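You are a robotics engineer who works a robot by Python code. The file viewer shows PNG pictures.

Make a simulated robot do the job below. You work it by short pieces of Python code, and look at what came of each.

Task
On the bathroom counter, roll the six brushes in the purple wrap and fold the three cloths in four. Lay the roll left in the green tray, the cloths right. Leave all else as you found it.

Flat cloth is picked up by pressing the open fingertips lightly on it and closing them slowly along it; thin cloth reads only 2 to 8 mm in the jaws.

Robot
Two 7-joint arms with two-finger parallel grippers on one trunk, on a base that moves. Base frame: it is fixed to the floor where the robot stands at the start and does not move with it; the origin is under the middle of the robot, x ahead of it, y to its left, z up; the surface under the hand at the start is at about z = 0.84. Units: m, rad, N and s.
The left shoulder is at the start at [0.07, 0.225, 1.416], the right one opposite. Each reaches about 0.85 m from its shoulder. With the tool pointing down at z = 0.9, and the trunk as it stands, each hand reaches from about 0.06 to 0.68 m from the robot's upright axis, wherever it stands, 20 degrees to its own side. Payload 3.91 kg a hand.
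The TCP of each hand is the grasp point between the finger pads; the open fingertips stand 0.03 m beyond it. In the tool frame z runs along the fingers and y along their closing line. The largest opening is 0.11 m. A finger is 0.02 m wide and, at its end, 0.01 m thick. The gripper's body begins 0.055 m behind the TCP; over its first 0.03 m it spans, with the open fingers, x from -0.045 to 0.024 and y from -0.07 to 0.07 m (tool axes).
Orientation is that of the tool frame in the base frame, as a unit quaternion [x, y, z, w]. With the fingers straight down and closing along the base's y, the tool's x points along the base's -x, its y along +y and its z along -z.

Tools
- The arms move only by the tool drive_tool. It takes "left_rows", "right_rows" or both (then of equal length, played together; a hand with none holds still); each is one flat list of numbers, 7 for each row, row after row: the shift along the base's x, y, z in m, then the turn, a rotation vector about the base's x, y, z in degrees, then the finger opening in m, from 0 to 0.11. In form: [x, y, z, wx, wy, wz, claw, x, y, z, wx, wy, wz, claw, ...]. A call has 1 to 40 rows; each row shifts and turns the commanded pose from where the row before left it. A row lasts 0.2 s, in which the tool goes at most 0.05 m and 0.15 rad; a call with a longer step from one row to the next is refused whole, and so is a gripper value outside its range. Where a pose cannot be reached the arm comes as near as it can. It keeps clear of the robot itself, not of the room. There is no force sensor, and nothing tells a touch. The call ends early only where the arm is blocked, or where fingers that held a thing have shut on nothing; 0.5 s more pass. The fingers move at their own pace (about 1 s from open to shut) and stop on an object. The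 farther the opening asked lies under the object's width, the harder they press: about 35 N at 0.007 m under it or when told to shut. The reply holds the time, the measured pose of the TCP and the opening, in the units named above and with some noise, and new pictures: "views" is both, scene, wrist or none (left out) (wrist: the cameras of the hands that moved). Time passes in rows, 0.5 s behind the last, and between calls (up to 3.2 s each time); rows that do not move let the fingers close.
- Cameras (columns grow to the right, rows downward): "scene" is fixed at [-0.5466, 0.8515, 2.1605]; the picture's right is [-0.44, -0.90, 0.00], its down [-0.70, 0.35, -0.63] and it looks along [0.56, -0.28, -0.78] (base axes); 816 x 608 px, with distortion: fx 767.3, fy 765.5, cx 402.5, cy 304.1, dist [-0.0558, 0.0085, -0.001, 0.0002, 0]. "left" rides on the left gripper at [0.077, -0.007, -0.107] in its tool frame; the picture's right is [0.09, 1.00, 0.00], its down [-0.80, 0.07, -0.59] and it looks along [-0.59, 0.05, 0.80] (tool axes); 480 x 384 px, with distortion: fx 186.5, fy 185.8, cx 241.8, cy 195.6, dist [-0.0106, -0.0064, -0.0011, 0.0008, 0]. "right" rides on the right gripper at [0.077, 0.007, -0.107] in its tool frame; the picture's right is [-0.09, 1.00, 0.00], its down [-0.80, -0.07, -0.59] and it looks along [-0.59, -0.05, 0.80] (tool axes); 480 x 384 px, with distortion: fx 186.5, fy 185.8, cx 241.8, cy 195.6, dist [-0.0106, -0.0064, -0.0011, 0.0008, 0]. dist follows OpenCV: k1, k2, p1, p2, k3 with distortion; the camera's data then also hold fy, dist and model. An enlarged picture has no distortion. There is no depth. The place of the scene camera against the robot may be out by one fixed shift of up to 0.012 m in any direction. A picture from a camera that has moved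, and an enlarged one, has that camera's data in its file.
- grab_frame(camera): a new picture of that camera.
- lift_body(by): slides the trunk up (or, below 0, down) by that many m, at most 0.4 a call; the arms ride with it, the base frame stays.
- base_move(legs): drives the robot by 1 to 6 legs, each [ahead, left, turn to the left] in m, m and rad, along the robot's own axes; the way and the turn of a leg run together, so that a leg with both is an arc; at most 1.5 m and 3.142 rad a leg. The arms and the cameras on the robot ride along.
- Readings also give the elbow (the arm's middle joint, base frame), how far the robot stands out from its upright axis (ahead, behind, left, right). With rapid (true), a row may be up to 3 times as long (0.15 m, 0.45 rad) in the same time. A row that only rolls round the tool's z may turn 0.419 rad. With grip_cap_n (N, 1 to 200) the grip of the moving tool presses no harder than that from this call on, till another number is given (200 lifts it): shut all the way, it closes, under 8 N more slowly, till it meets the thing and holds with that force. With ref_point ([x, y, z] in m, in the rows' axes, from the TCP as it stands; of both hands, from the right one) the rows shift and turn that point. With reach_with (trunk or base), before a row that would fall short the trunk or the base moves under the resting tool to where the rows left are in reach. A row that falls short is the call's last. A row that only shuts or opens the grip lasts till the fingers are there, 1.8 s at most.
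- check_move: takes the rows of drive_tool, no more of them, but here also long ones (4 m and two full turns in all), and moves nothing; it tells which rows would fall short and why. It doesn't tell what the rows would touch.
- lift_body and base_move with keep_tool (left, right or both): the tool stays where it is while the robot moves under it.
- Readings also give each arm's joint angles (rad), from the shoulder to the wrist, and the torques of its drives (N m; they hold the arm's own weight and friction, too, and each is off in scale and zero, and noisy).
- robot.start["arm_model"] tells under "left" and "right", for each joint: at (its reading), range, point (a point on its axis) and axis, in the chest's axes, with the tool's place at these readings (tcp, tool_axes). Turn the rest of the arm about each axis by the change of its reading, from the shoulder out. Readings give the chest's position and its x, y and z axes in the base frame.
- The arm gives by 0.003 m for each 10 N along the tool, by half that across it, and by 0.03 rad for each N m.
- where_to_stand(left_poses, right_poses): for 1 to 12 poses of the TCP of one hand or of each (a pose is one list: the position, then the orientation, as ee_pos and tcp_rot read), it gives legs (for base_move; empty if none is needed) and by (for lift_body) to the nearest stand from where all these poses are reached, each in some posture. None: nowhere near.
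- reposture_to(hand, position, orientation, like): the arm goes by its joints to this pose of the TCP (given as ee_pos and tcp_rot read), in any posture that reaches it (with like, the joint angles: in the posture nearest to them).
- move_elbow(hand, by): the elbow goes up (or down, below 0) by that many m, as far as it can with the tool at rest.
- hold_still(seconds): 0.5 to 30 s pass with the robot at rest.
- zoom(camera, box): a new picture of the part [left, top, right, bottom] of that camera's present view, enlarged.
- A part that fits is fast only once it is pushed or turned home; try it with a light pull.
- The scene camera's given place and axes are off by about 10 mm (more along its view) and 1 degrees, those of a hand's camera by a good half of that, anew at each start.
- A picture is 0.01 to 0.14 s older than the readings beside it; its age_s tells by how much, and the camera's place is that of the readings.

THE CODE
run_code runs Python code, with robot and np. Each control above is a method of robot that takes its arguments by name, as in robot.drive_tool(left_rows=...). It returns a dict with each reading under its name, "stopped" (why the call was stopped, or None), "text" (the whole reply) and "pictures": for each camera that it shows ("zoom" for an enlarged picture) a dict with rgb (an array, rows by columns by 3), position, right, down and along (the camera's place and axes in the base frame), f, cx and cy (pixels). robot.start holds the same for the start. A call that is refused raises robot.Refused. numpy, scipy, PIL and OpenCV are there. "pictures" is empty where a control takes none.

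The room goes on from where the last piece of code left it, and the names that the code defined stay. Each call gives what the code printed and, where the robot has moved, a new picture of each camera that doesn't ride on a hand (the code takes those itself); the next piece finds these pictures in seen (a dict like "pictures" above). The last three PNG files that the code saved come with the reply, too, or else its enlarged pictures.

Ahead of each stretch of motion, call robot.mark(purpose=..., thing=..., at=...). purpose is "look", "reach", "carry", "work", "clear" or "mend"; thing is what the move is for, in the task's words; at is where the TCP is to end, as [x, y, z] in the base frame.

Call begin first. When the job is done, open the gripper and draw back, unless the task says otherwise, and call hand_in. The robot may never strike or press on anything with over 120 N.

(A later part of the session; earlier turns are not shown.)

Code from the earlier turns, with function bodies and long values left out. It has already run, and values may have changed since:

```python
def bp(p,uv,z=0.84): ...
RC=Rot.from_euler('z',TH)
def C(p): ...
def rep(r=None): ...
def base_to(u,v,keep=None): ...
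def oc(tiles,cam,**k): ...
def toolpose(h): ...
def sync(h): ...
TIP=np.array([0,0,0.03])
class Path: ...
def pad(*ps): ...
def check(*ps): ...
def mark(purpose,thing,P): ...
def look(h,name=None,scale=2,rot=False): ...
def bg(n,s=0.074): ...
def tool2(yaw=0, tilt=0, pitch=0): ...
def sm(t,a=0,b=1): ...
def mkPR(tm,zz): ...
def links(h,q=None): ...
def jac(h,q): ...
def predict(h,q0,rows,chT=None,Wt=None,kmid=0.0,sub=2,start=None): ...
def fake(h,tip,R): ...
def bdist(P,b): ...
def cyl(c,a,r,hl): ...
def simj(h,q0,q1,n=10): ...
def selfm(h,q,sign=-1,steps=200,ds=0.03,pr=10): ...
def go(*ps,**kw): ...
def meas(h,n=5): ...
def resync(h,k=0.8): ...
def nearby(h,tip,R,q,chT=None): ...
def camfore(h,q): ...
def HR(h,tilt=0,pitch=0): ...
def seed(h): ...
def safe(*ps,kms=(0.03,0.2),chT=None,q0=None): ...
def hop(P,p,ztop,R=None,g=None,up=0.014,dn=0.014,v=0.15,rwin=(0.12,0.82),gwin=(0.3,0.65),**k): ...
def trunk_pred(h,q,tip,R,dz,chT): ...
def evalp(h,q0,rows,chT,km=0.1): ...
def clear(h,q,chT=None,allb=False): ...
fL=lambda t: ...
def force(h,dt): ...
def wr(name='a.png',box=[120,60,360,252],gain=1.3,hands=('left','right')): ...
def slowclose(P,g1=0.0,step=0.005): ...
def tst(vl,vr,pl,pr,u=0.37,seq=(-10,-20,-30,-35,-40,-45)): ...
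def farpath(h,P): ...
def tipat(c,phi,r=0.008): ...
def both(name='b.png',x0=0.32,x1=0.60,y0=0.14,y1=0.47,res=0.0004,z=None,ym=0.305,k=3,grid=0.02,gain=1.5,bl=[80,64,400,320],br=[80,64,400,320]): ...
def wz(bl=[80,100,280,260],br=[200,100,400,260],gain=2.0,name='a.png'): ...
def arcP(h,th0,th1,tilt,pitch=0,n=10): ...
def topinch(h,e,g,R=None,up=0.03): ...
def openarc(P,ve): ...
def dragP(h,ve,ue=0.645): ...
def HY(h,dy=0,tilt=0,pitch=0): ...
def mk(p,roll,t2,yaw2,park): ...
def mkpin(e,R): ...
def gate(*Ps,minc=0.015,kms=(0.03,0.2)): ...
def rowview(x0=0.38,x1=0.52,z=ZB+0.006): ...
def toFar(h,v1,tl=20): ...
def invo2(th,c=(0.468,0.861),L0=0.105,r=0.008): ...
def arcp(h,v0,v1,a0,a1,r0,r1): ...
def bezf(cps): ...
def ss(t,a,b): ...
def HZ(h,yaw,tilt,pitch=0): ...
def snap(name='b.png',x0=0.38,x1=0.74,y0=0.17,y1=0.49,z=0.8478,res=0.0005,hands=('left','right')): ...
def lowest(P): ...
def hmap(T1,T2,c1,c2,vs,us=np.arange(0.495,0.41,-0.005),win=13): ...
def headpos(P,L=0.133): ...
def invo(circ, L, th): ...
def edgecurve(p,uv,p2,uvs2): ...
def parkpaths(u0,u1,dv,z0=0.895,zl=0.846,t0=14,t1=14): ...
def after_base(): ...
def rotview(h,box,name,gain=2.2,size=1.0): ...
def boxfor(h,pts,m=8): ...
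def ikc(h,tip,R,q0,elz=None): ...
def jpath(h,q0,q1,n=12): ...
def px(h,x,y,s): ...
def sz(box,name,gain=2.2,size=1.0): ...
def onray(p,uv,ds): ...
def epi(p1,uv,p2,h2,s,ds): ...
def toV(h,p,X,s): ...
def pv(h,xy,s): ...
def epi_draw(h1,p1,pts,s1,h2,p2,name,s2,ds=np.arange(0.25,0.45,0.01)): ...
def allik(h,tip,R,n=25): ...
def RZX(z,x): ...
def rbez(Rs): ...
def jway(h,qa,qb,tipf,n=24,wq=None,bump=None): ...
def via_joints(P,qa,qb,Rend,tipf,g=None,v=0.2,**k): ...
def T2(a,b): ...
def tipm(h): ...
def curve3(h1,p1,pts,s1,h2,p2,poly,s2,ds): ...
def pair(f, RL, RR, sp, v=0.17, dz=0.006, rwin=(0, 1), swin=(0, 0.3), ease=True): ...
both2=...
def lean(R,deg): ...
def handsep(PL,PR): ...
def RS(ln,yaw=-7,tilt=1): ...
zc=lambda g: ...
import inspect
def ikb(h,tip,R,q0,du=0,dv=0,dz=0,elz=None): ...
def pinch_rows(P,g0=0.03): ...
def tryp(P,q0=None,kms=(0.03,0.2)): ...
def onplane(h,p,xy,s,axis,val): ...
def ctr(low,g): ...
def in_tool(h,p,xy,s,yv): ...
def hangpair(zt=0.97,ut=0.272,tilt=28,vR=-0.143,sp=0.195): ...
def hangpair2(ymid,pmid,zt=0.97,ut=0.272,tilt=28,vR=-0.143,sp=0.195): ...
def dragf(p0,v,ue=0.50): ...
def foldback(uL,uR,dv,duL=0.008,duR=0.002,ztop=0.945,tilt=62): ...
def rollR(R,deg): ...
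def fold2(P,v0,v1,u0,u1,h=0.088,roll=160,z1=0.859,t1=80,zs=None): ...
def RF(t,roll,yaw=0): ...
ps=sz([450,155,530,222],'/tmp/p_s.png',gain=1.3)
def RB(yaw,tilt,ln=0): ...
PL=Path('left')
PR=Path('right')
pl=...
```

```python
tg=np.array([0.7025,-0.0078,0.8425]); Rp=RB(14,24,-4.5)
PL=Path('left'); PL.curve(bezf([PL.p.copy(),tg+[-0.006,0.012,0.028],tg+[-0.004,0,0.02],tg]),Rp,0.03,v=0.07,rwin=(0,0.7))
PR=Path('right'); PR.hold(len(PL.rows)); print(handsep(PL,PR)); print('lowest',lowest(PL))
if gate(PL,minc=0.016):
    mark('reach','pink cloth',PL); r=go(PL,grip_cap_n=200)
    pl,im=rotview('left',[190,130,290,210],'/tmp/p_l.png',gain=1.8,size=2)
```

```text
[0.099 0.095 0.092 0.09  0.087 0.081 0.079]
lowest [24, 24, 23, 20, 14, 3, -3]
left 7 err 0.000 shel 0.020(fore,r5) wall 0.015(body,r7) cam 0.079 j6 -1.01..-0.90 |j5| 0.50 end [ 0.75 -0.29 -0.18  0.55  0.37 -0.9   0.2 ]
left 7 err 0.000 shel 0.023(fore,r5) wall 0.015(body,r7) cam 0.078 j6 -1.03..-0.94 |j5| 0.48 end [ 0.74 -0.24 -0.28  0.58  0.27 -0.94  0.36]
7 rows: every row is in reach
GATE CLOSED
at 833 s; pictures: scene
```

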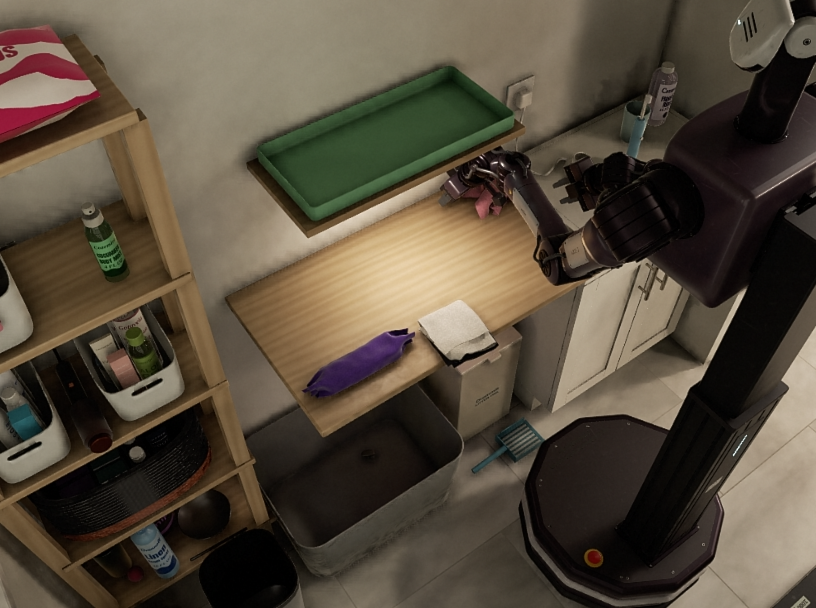

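```python
tg=np.array([0.7025,-0.0078,0.8435]); Rp=RB(12,29,-4.5)
PL=Path('left'); PL.curve(bezf([PL.p.copy(),tg+[-0.006,0.012,0.028],tg+[-0.004,0,0.02],tg]),Rp,0.03,v=0.07,rwin=(0,0.7))
print('lowest',lowest(PL))
if gate(PL,minc=0.016):
    mark('reach','pink cloth',PL); r=go(PL,grip_cap_n=200)
    pl,im=rotview('left',[190,130,290,210],'/tmp/p_l.png',gain=1.8,size=2)
```

```text
lowest [24, 24, 23, 21, 14, 3, -3]
left 7 err 0.000 shel 0.032(fore,r4) wall 0.026(body,r7) coun 0.060(body,r7) cam 0.079 j6 -1.00..-0.85 |j5| 0.50 end [ 0.66 -0.27 -0.23  0.68  0.39 -0.85  0.16]
left 7 err 0.000 shel 0.034(j5,r4) wall 0.026(body,r7) coun 0.060(body,r7) cam 0.078 j6 -1.01..-0.90 |j5| 0.48 end [ 0.66 -0.22 -0.33  0.7   0.29 -0.9   0.33]
7 rows: every row is in reach
["left joints allow a turn about the tool's z of: [5.934, 0.0]"]
left tip [ 0.7024 -0.0081  0.8461] err mm [-0.2 -0.5  2.5] deg [ 0.4 -0.1  0.2] g 0.0304 el [0.26 0.1  1.12] q [ 0.65 -0.23 -0.33  0.72  0.34 -0.91  0.29]
rows 7 chest z 1.3394 clock 835.0 wall 4s 21:20
left clear 0.028 ('body', 'wall')
at 835 s; pictures: scene, p_l.png
```

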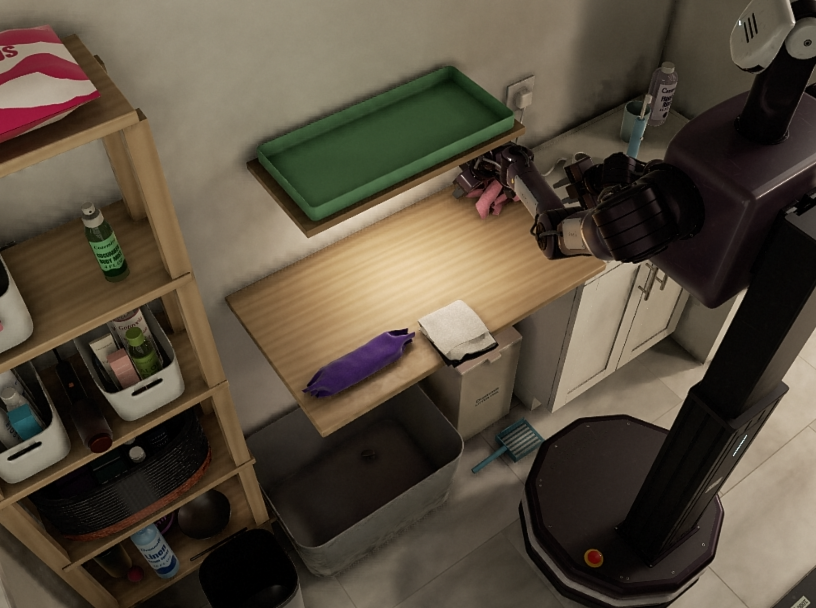

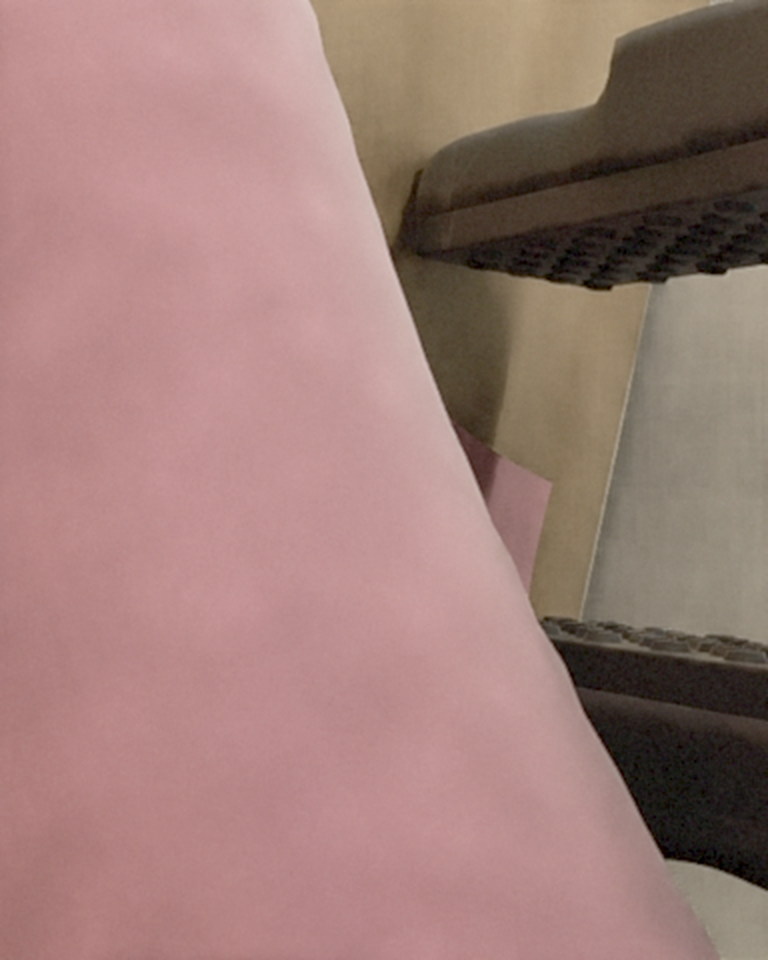

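```python
for xy in [(552,483),(455,425),(528,598),(412,250)]: print(xy,[np.round(C(bp(pl,pv('left',xy,2),z)),4) for z in (0.841,0.848,0.855)])
ps=sz([445,165,525,225],'/tmp/p_s.png',gain=1.8)
```

```text
(552, 483) [array([ 0.7221, -0.0072,  0.841 ]), array([ 0.7089, -0.0097,  0.848 ]), array([ 0.6957, -0.0122,  0.855 ])]
(455, 425) [array([ 0.7011, -0.007 ,  0.841 ]), array([ 0.6896, -0.0095,  0.848 ]), array([ 0.6782, -0.012 ,  0.855 ])]
(528, 598) [array([ 0.7223, -0.0192,  0.841 ]), array([ 0.7091, -0.0207,  0.848 ]), array([ 0.6958, -0.0222,  0.855 ])]
(412, 250) [array([0.6877, 0.005 , 0.841 ]), array([0.6774, 0.0015, 0.848 ]), array([ 0.667, -0.002,  0.855])]
at 835 s; pictures: p_s.png
```

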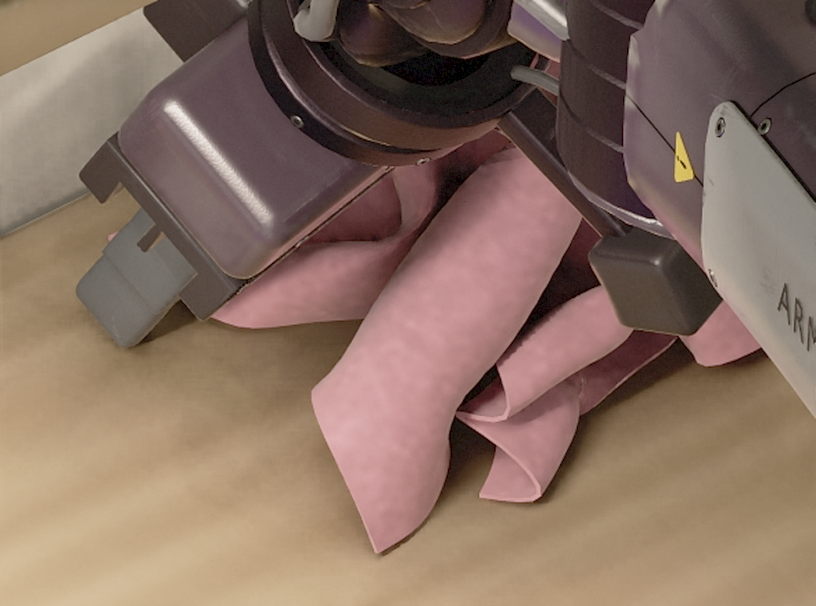

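```python
print(T2(('scene',ps,(108,237),1),('left',pl,(552,483),2)))
PL=pinch_rows(Path('left')); r=go(PL,grip_cap_n=20)
PL=Path('left'); p0=PL.p.copy()
PL.curve(bezf([p0,p0+[0,0.004,0.016],p0+[-0.005,0.04,0.022],p0+[-0.03,0.085,0.022]]),RB(5,32,0),0.0,v=0.1)
if gate(PL,minc=0.016):
    mark('carry','pink cloth',PL); r=go(PL)
    pl,im=rotview('left',[120,80,340,256],'/tmp/p_l.png',gain=1.6,size=2)
    ps=sz([425,160,535,242],'/tmp/p_s.png',gain=1.5)
```

```text
(array([ 0.7225097 , -0.00693918,  0.8404226 ]), np.float64(1.4))
["left joints allow a turn about the tool's z of: [5.934, 0.0]"]
left tip [ 0.7034 -0.0091  0.8463] err mm [ 0.8 -1.3  2.7] deg [ 0.1 -0.2 -0.1] g 0.002 el [0.26 0.1  1.12] q [ 0.65 -0.23 -0.33  0.72  0.33 -0.9   0.29]
rows 4 chest z 1.3393 clock 837.3 wall 7s 21:21
left clear 0.028 ('body', 'wall')
left 7 err 0.000 shel 0.041(fore,r1) wall 0.027(body,r1) cam 0.078 j6 -1.03..-0.91 |j5| 0.31 end [ 0.41 -0.04 -0.3   1.17  0.25 -1.03  0.16]
left 7 err 0.000 shel 0.041(j5,r3) wall 0.027(body,r1) cam 0.078 j6 -1.05..-0.92 |j5| 0.30 end [ 0.42  0.02 -0.36  1.17  0.16 -1.05  0.3 ]
7 rows: every row is in reach
["left joints allow a turn about the tool's z of: [5.76, -0.524]"]
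left tip [0.672  0.0777 0.8659] err mm [-0.5  0.4  0.5] deg [0.1 0.1 0.1] g 0.002 el [0.21 0.16 1.07] q [ 0.4  -0.03 -0.32  1.19  0.26 -1.05  0.17]
rows 7 chest z 1.3398 clock 839.3 wall 7s 21:21
left clear 0.043 ('j5', 'shelf')
at 839 s; pictures: scene, p_l.png, p_s.png
```

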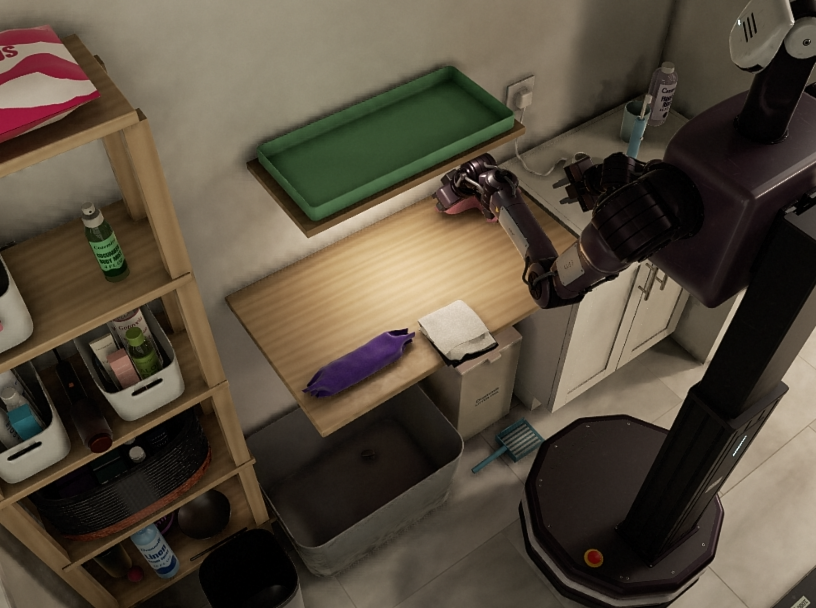

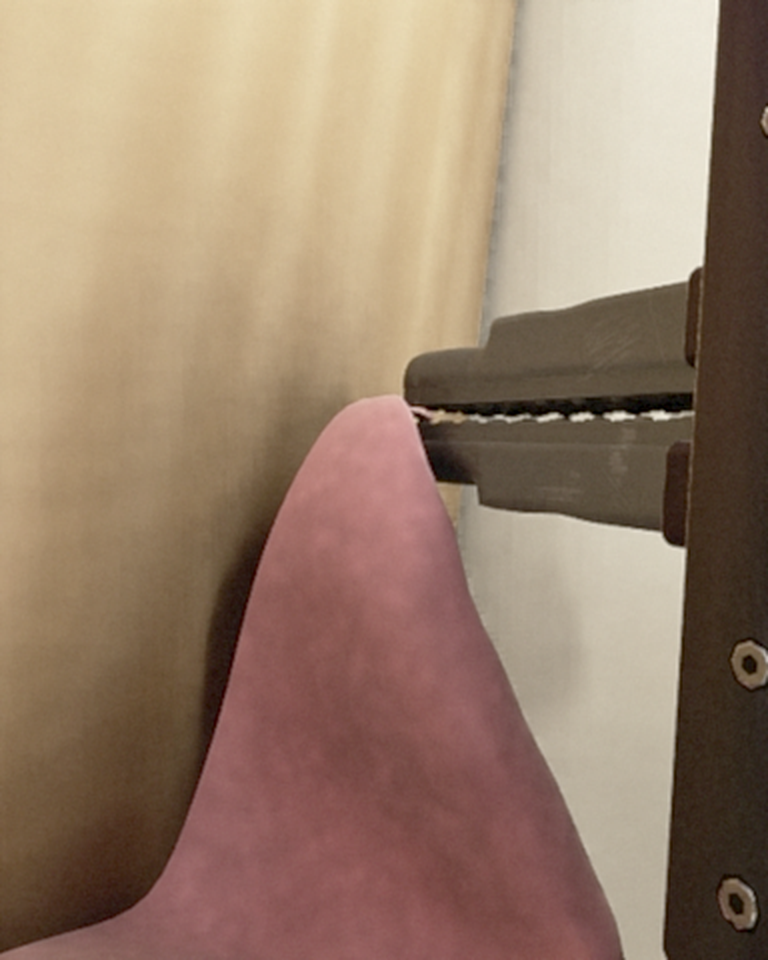

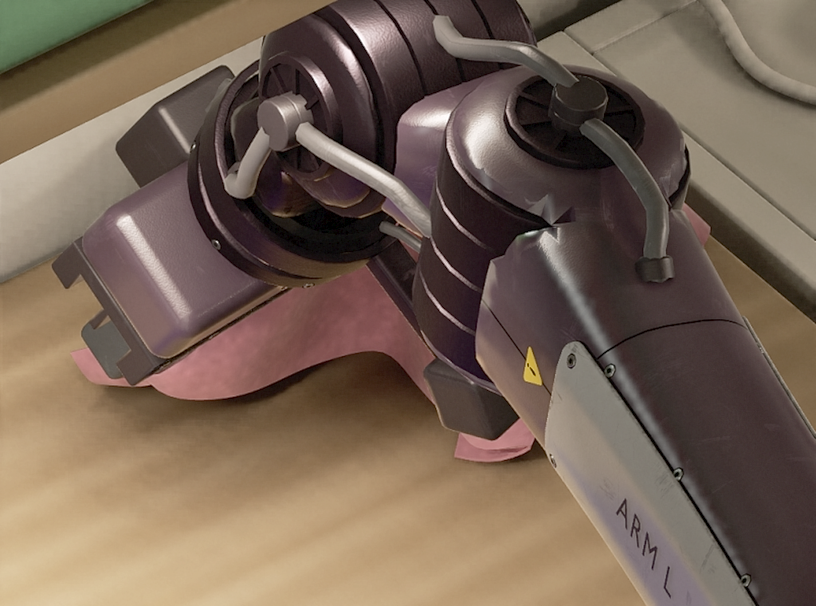

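```python
def HI(yaw,tilt,pitch=0): return rollR(HZ('left',yaw,tilt,pitch),180)
PL=Path('left'); p0=PL.p.copy()
PL.curve(bezf([p0,[0.655,0.16,0.875],[0.59,0.255,0.88]]),RB(25,36,0),0.0,v=0.12)
PR=Path('right'); PR.curve(bezf([PR.p.copy(),[0.50,-0.10,0.90],[0.52,-0.06,0.885]]),HZ('right',0,30,0),0.03,v=0.15,n=len(PL.rows))
print(len(PL.rows),len(PR.rows),handsep(PL,PR))
if gate(PL,PR,minc=0.016):
    mark('work','pink cloth',PL); r=go(PL,PR)
    ps=sz([385,165,535,277],'/tmp/p_s.png',gain=1.4)
    pr,im=rotview('right',[60,100,300,292],'/tmp/p_r.png',gain=1.4,size=2)
```

```text
10 10 [0.13  0.136 0.139 0.14  0.142 0.144 0.146 0.15  0.154 0.156]
left 10 err 0.000 shel 0.044(j6,r7) cam 0.077 j6 -1.09..-1.04 |j5| 0.35 end [ 0.08  0.18 -0.13  1.59  0.35 -1.09  0.26]
left 10 err 0.000 shel 0.041(j6,r7) cam 0.078 j6 -1.11..-1.04 |j5| 0.24 end [ 0.08  0.27 -0.19  1.6   0.23 -1.11  0.46]
right 10 err 0.000  cam 0.071 j6 -1.33..-1.21 |j5| 0.27 end [ 0.33  0.24 -0.92  1.64  0.03 -1.33 -0.66]
right 10 err 0.000  cam 0.069 j6 -1.32..-1.21 |j5| 0.25 end [ 0.38  0.27 -0.93  1.63 -0.18 -1.32 -0.45]
10 rows: every row is in reach
["left joints allow a turn about the tool's z of: [5.934, -0.873]", "right joints allow a turn about the tool's z of: [2.094, -4.712]"]
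left tip [0.5894 0.2551 0.8796] err mm [-0.5 -0.1 -0.5] deg [0.3 0.  0.1] g 0.002 el [0.11 0.22 1.05] q [ 0.07  0.16 -0.15  1.6   0.41 -1.09  0.21]
right tip [ 0.52   -0.0606  0.8849] err mm [-0.1 -0.6 -0.2] deg [-0.  -0.2  0. ] g 0.0299 el [ 0.17 -0.34  1.06] q [ 0.32  0.26 -0.92  1.66  0.07 -1.32 -0.7 ]
rows 10 chest z 1.3398 clock 842.6 wall 13s 21:22
left clear 0.053 ('j6', 'shelf')
right clear 0.080 ('j6', 'shelf')
at 843 s; pictures: scene, p_s.png, p_r.png
```

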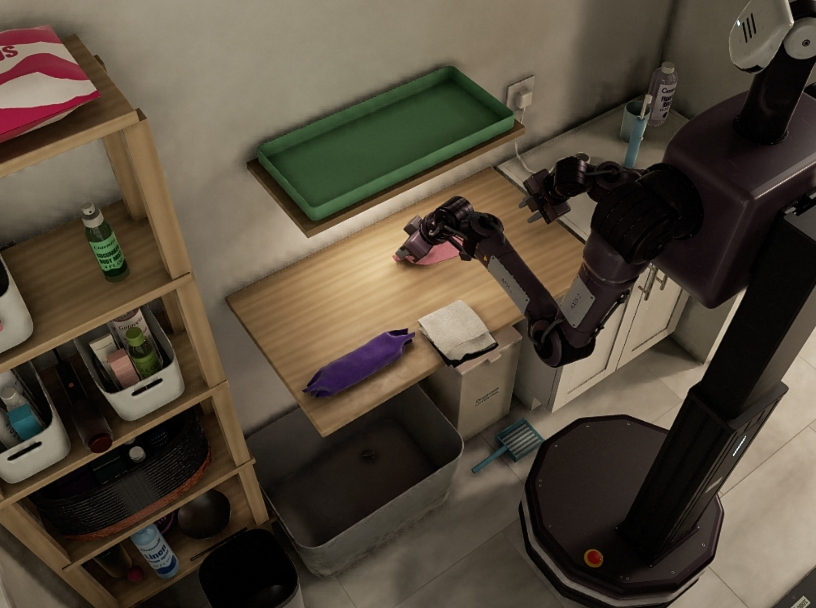

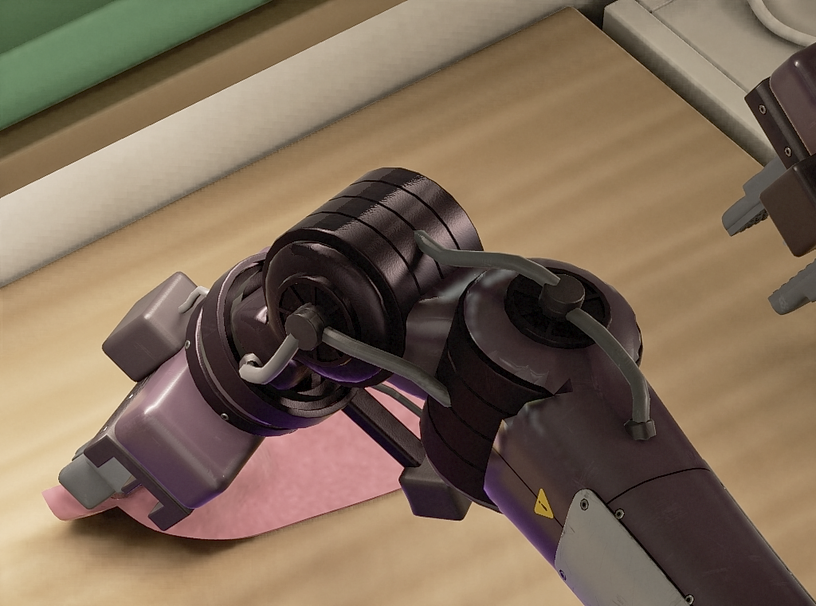

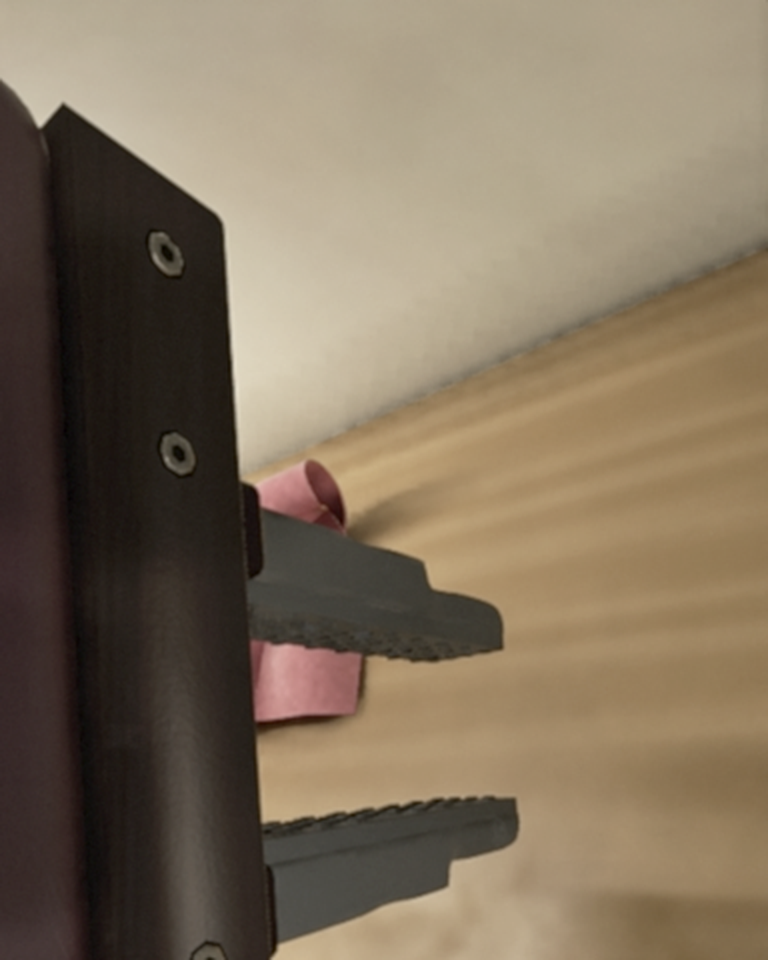

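```python
print(np.round(C(bp(pr,pv('right',(356,713),2),0.842)),4), np.round(C(bp(pr,pv('right',(256,722),2),0.842)),4), np.round(C(bp(pr,pv('right',(362,655),2),0.842)),4))
both2('/tmp/p_o.png',x0=0.50,x1=0.74,y0=-0.04,y1=0.30,res=0.0004,gain=1.4)
pl,im=rotview('left',[0,0,300,240],'/tmp/p_l.png',gain=1.4,size=2)
```

```text
[0.5597 0.0171 0.842 ] [0.5618 0.068  0.842 ] [0.5853 0.0226 0.842 ]
at 843 s; pictures: p_o.png, p_l.png
```

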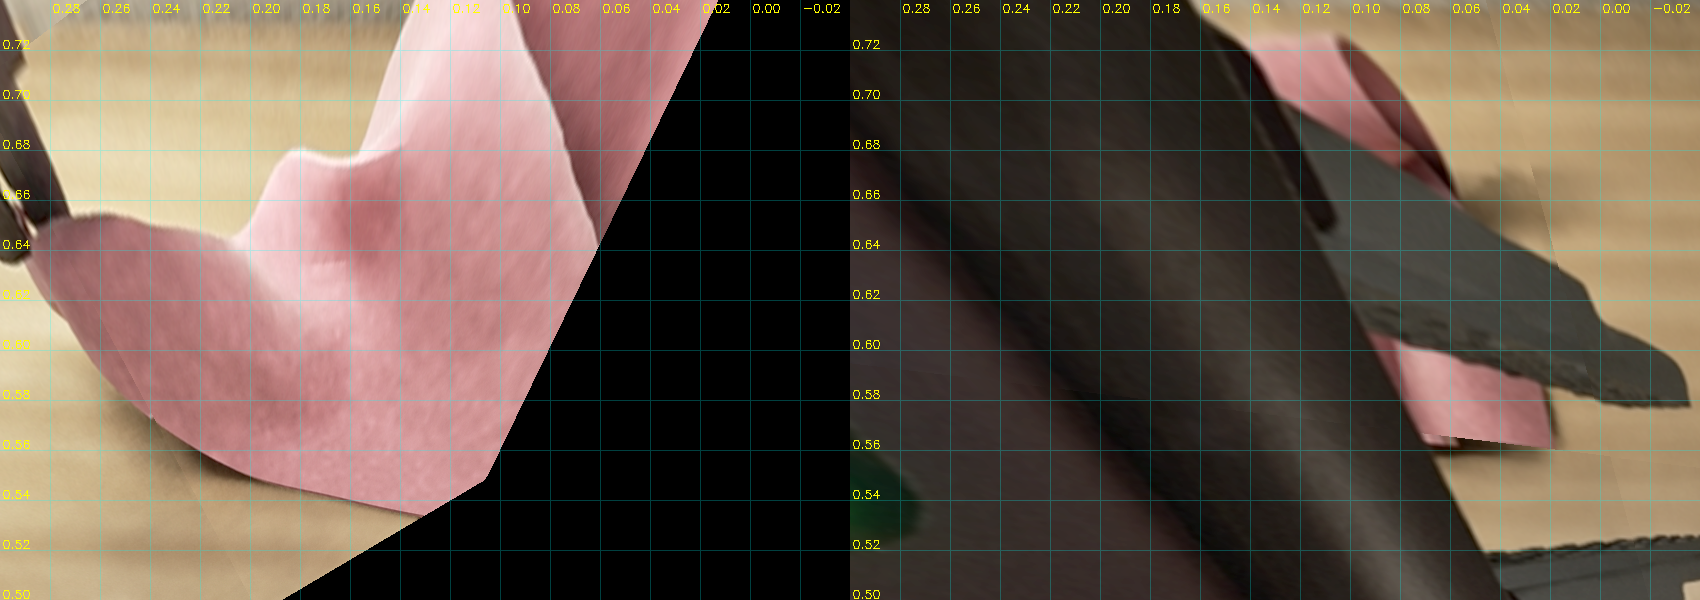

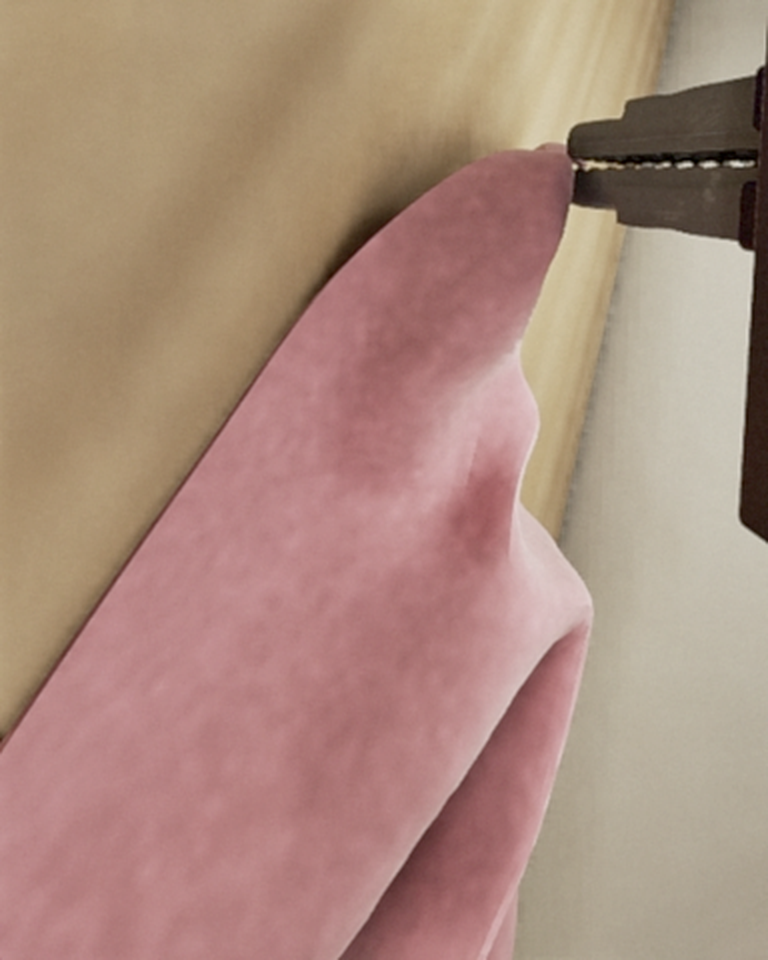

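```python
prA=pr
PR=Path('right'); PR.curve(bezf([PR.p.copy(),[0.525,-0.03,0.862],[0.545,-0.008,0.86]]),HZ('right',0,14,0),0.03,v=0.1,rwin=(0.2,1))
PL=Path('left'); PL.hold(len(PR.rows)); print(handsep(PL,PR))
if gate(PR,minc=0.016):
    mark('reach','pink cloth',PR); r=go(PR)
    pr,im=rotview('right',[140,120,320,264],'/tmp/p_r.png',gain=1.4,size=2)
```

```text
[0.149 0.134 0.116 0.104 0.102]
right 5 err 0.000 shel 0.036(j6,r5) cam 0.068 j6 -1.43..-1.32 |j5| 0.12 end [ 0.43 -0.12 -0.65  1.21 -0.12 -1.43 -0.79]
right 5 err 0.000 shel 0.035(j6,r5) cam 0.066 j6 -1.42..-1.32 |j5| 0.24 end [ 0.44 -0.11 -0.65  1.2  -0.24 -1.42 -0.68]
5 rows: every row is in reach
["right joints allow a turn about the tool's z of: [0.175, -4.538]"]
right tip [ 0.5448 -0.0079  0.8597] err mm [-0.2  0.2 -0.3] deg [-0.2  0.2 -0.1] g 0.0299 el [ 0.2  -0.23  1.08] q [ 0.41 -0.11 -0.65  1.23 -0.1  -1.44 -0.81]
rows 5 chest z 1.3398 clock 844.2 wall 5s 21:23
right clear 0.035 ('j6', 'shelf')
at 844 s; pictures: scene, p_r.png
```

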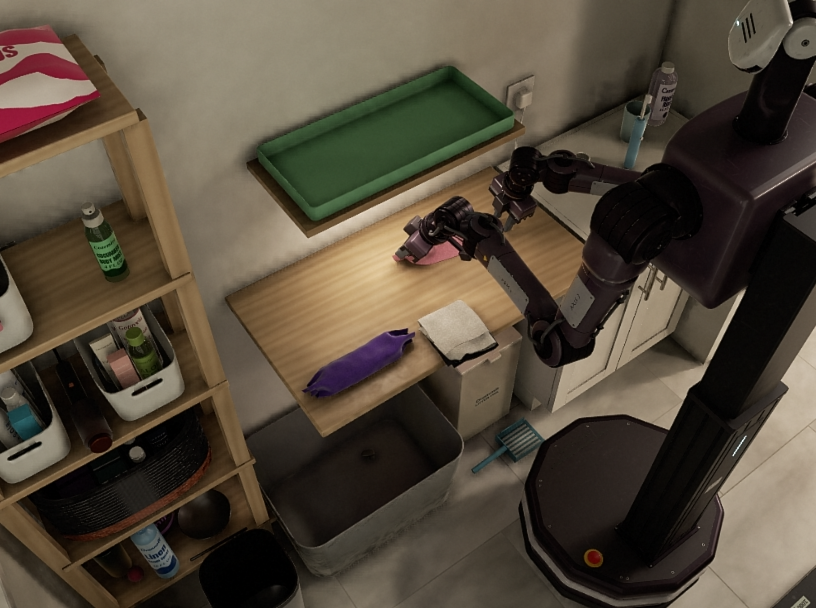

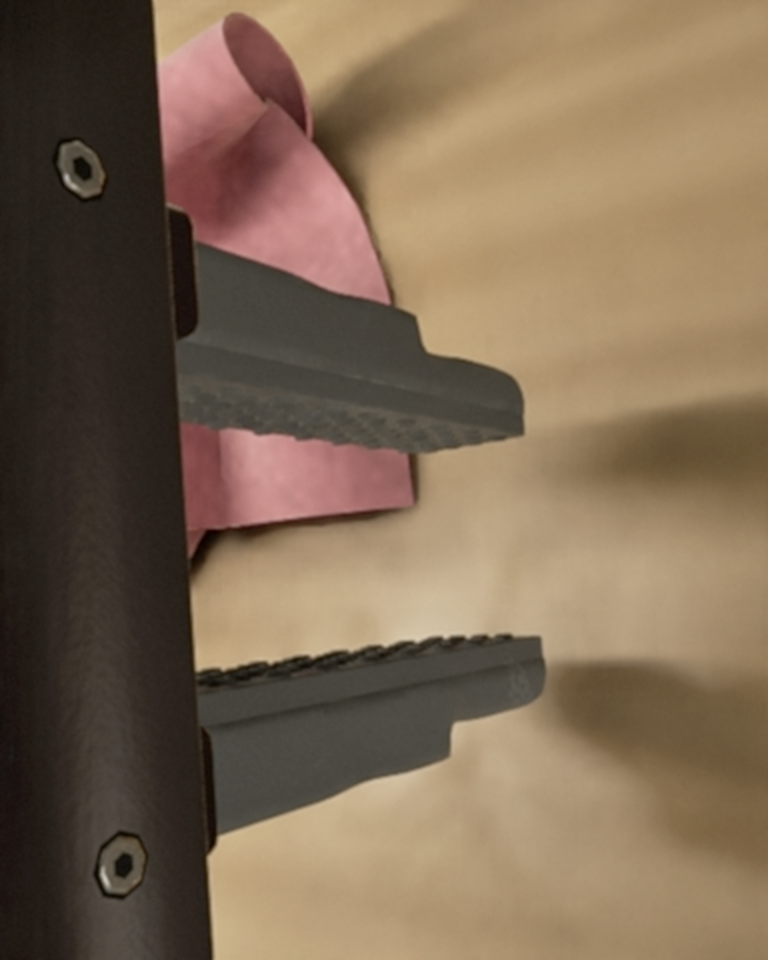

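```python
print(T2(('right',prA,(356,713),2),('right',pr,(413,505),2)))
PR=Path('right'); PR.line([0.552,0.032,0.86],HZ('right',0,12,-6),0.045,v=0.08)
PL=Path('left'); PL.hold(len(PR.rows)); print(handsep(PL,PR))
if gate(PR,minc=0.016):
    mark('reach','pink cloth',PR); r=go(PR)
    pr,im=rotview('right',[140,120,320,264],'/tmp/p_r.png',gain=1.6,size=2)
    ps=sz([400,190,510,272],'/tmp/p_s.png',gain=1.4)
```

```text
(array([0.55962665, 0.01779451, 0.84181622]), np.float64(1.1))
[0.096 0.082 0.067 0.052 0.045]
right 5 err 0.000 shel 0.020(j5,r5) cam 0.065 j6 -1.45..-1.43 |j5| 0.10 end [ 0.59 -0.26 -0.75  0.93 -0.06 -1.45 -0.73]
right 5 err 0.000 shel 0.016(j5,r5) cam 0.064 j6 -1.45..-1.43 |j5| 0.17 end [ 0.6  -0.25 -0.75  0.92 -0.17 -1.45 -0.64]
5 rows: every row is in reach
["right joints allow a turn about the tool's z of: [0.0, -3.84]"]
right tip [0.5519 0.0311 0.8598] err mm [-0.  -0.9 -0.2] deg [-0.   0.1  0.2] g 0.0449 el [ 0.26 -0.2   1.12] q [ 0.66 -0.22 -0.75  0.9  -0.55 -1.42 -0.28]
rows 5 chest z 1.34 clock 846.9 wall 9s 21:23
right clear 0.008 ('j5', 'shelf')
at 847 s; pictures: scene, p_r.png, p_s.png
```

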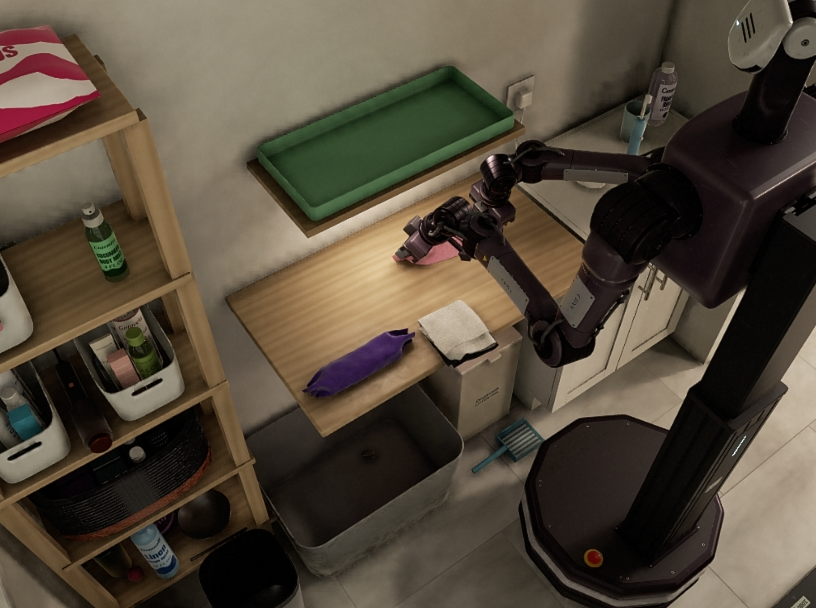

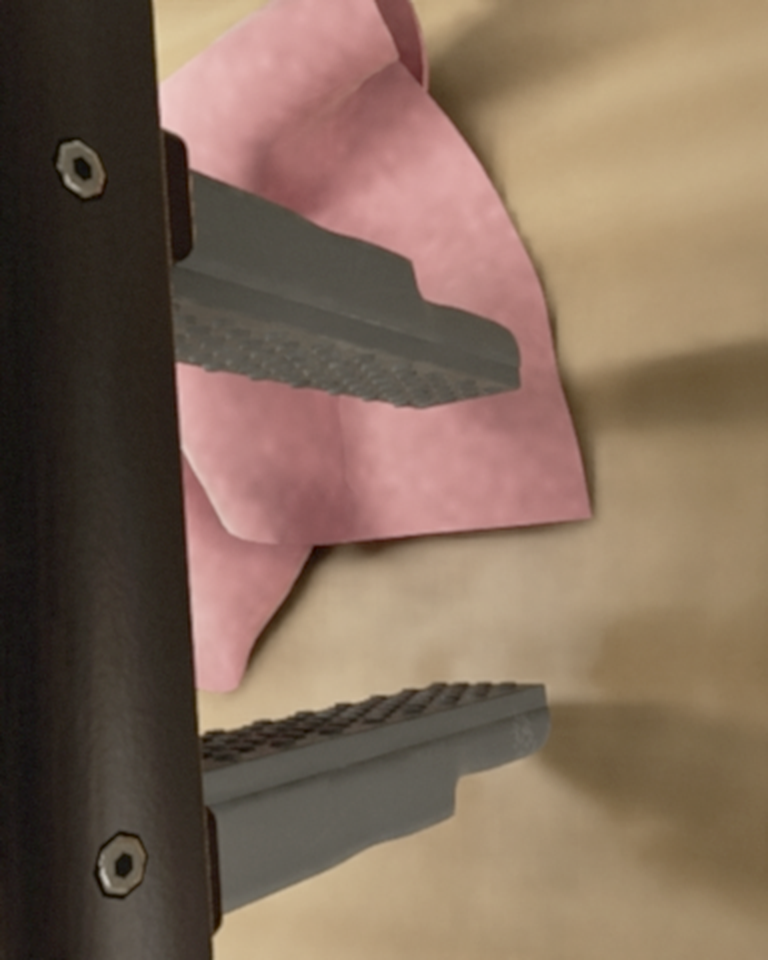

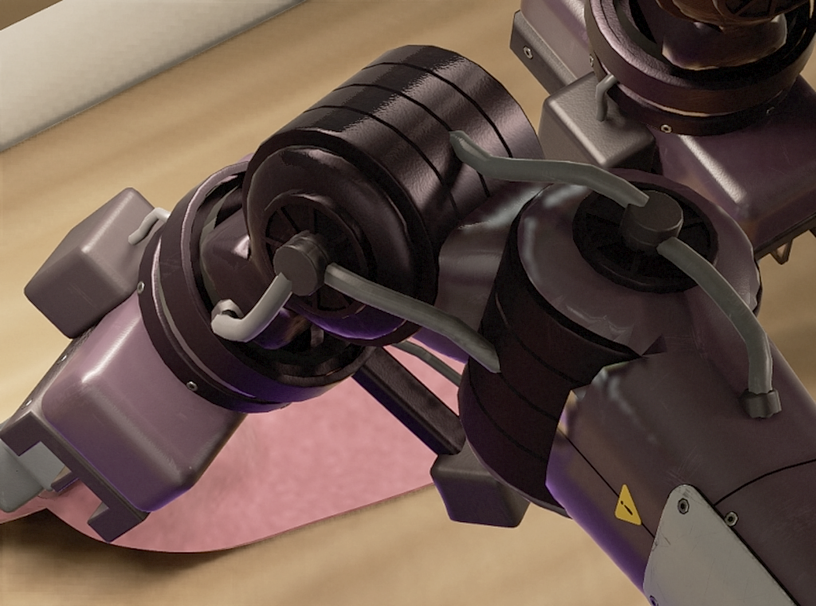

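```python
PL=Path('left'); PR=Path('right')
PL.curve(bezf([PL.p.copy(),[0.50,0.255,0.885],[0.44,0.24,0.92],[0.44,0.20,1.0]]),HI(-10,42),0.0,v=0.13,rwin=(0.1,1))
n=len(PL.rows)
PR.curve(bezf([PR.p.copy(),[0.50,0.0,0.855],[0.42,-0.10,0.90]]),HZ('right',0,36,3),0.03,v=0.2,n=7)
PR.hold(n-len(PR.rows))
print(len(PL.rows),len(PR.rows),handsep(PL,PR))
Q=tryp(PR); print([round(clear('right',q)[0],3) for q in Q])
if gate(PL,minc=0.018) and gate(PR,minc=0.007):
    mark('work','pink cloth',PL); r=go(PL,PR)
    ps=sz([400,180,560,300],'/tmp/p_s.png',gain=1.4)
    pr,im=rotview('right',[60,100,360,340],'/tmp/p_r.png',gain=1.4,size=2)
    pl,im=rotview('left',[60,20,420,308],'/tmp/p_l.png',gain=1.4,size=2)
```

```text
11 11 [0.052 0.071 0.116 0.142 0.163 0.183 0.193 0.189 0.186 0.184 0.181]
right 11 err 0.000 shel 0.014(j5,r1) cam 0.065 j6 -1.41..-1.29 |j5| 0.55 [ 0.57  0.7  -1.4   2.05 -0.21 -1.29  0.07] el [ 0.2  -0.45  1.14]
right 11 err 0.000 shel 0.015(j5,r1) cam 0.065 j6 -1.42..-1.29 |j5| 0.53 [ 0.54  0.7  -1.39  2.05 -0.12 -1.29 -0.03] el [ 0.2  -0.45  1.13]
[np.float64(0.015), np.float64(0.033), np.float64(0.067), np.float64(0.078), np.float64(0.081), np.float64(0.085), np.float64(0.087), np.float64(0.087), np.float64(0.087), np.float64(0.087), np.float64(0.087)]
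left 11 err 0.000 shel 0.057(j6,r1) cam 0.076 j6 -1.19..-1.09 |j5| 1.39 end [-0.16 -0.35  0.66  2.31 -1.39 -1.17  2.11]
left 11 err 0.000 shel 0.055(j6,r1) cam 0.077 j6 -1.18..-1.10 |j5| 1.38 end [-0.17 -0.33  0.65  2.31 -1.38 -1.16  2.13]
11 rows: every row is in reach
right 11 err 0.000 shel 0.014(j5,r1) cam 0.065 j6 -1.41..-1.29 |j5| 0.55 end [ 0.57  0.7  -1.4   2.05 -0.21 -1.29  0.07]
right 11 err 0.000 shel 0.015(j5,r1) cam 0.065 j6 -1.42..-1.29 |j5| 0.53 end [ 0.54  0.7  -1.39  2.05 -0.12 -1.29 -0.03]
11 rows: every row is in reach
["left joints allow a turn about the tool's z of: [6.109, -0.698]", "right joints allow a turn about the tool's z of: [4.538, -5.061]"]
left tip [0.4393 0.2004 1.    ] err mm [-0.7  0.4  0. ] deg [-0.2  0.   0.2] g 0.002 el [-0.01  0.21  1.05] q [-0.34  0.08  0.43  2.34 -1.19 -1.    2.43]
right tip [ 0.4194 -0.101   0.8998] err mm [-0.5 -0.9 -0.1] deg [-0.1  0.2 -0.2] g 0.0288 el [ 0.2  -0.46  1.14] q [ 0.57  0.7  -1.4   2.06 -0.23 -1.29  0.09]
rows 11 chest z 1.3401 clock 851.1 wall 16s 21:24
left clear 0.069 ('body', 'shelf')
right clear 0.088 ('body', 'counter')
at 851 s; pictures: scene, p_s.png, p_r.png, p_l.png
```

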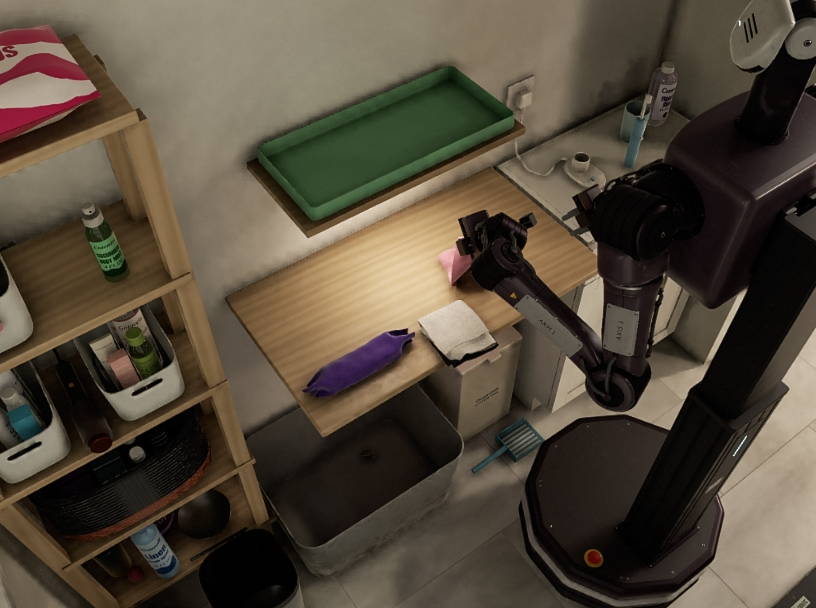

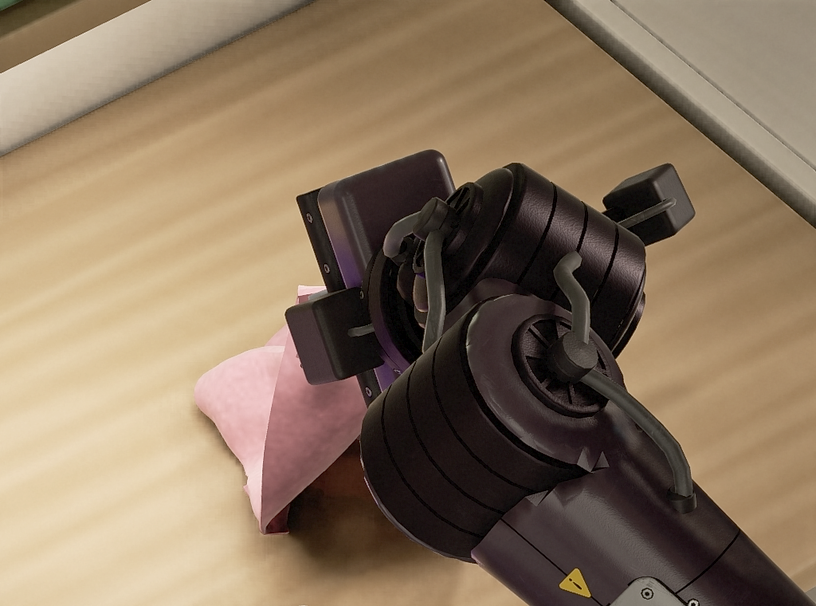

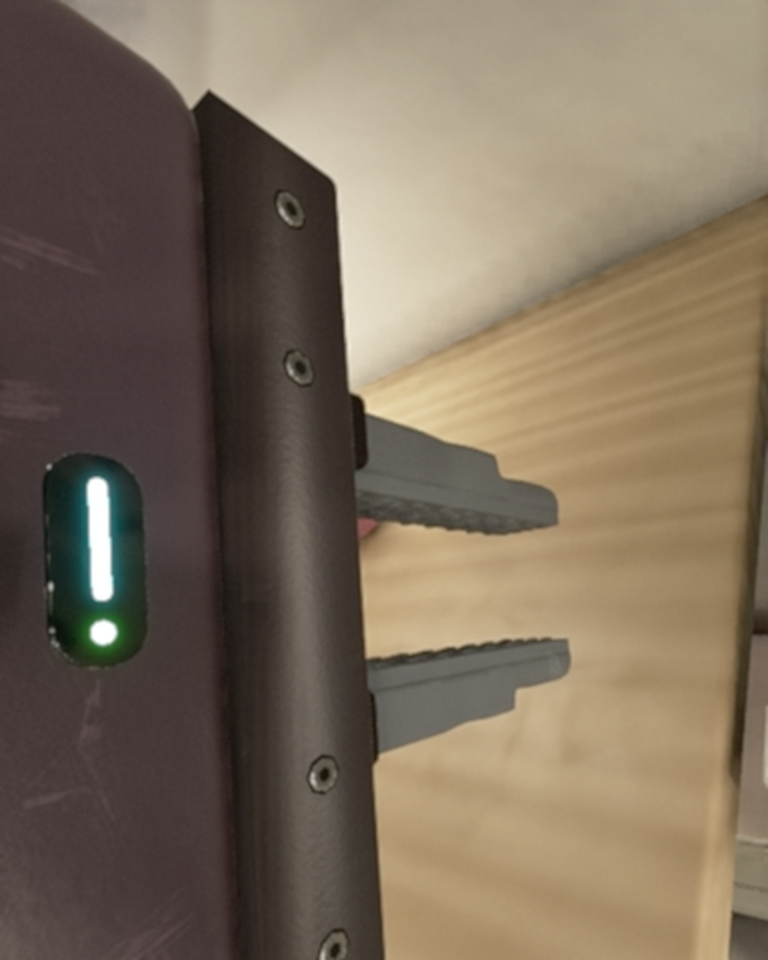

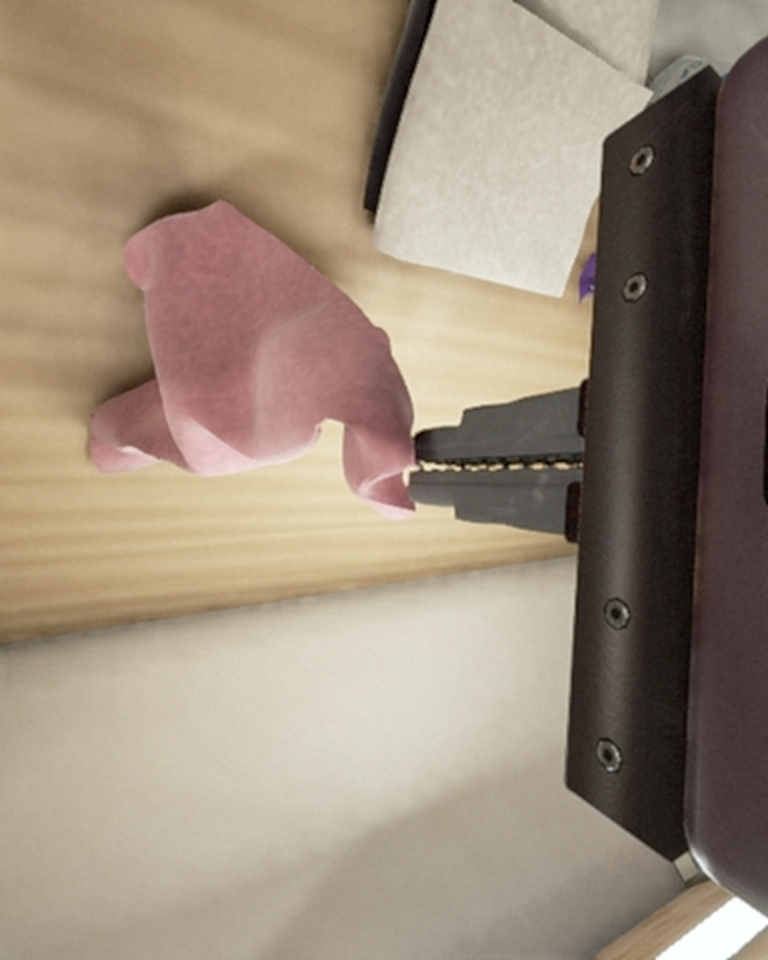

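```python
robot.mark(purpose='work',thing='pink cloth',at=[float(x) for x in RC.apply(Path('left').p-Path('left').R.apply(TIP))])
r=base_to(-0.145,-0.035,keep='both'); print(r['stopped']); after_base(); rep()
PL=Path('left'); PR=Path('right')
PL.curve(bezf([PL.p.copy(),[0.42,0.19,1.08],[0.405,0.17,1.16]]),HI(-10,50),0.0,v=0.12)
PR.curve(bezf([PR.p.copy(),[0.38,-0.08,0.92],[0.36,-0.03,0.93]]),HZ('right',30,62,0),0.03,v=0.2,n=len(PL.rows))
while len(PL.rows)<len(PR.rows): PL.hold(1)
print(len(PL.rows),len(PR.rows),handsep(PL,PR))
if gate(PL,PR,minc=0.018):
    mark('work','pink cloth',PL); r=go(PL,PR)
    ps=sz([410,170,570,310],'/tmp/p_s.png',gain=1.4)
    pr,im=rotview('right',[60,40,420,328],'/tmp/p_r.png',gain=1.4,size=2)
    pl,im=rotview('left',[120,20,360,212],'/tmp/p_l.png',gain=1.4,size=2)
```

```text
None
left p [0.4216 0.2036 1.0221] z [ 0.656 -0.118 -0.746] y [-0.74  0.13 -0.67] g 0.002 el [-0.02   0.247  1.049] q [ 0.12  0.18  0.16  1.88 -0.95 -1.12  2.31]
right p [ 0.404  -0.1033  0.9245] z [ 0.583  0.054 -0.81 ] y [-0.81 -0.01 -0.58] g 0.0288 el [ 0.083 -0.396  1.121] q [ 0.58  0.53 -1.02  1.67 -0.54 -1.08  0.01]
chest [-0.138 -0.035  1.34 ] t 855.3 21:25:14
9 9 [0.185 0.186 0.184 0.181 0.182 0.185 0.192 0.201 0.205]
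left 9 err 0.012  cam 0.076 j6 -1.58..-1.13 |j5| 1.44 end [ 0.17 -0.35  0.21  2.28 -0.28 -1.58  1.35]
left 9 err 0.000  cam 0.069 j6 -1.58..-1.14 |j5| 1.39 end [ 0.15 -0.24  0.07  2.29  0.13 -1.58  1.12]
right 9 err 0.000  cam 0.078 j6 -1.06..-0.63 |j5| 0.49 end [ 0.7   0.71 -1.65  1.86  0.45 -0.63 -0.65]
right 9 err 0.000  cam 0.077 j6 -1.06..-0.61 |j5| 0.48 end [ 0.56  0.7  -1.48  1.86  0.41 -0.61 -0.75]
9 rows: left hand would fall short: row 6, 7, 8, 9 (row 6: joint 5, 7 at its end (1 is at the shoulder); short by 0.02 m and 0.017 rad; another posture of the arm reaches the last pose; with reach_with the robot looks for a place from which the rows are in reach)
GATE CLOSED
at 855 s; pictures: scene
```

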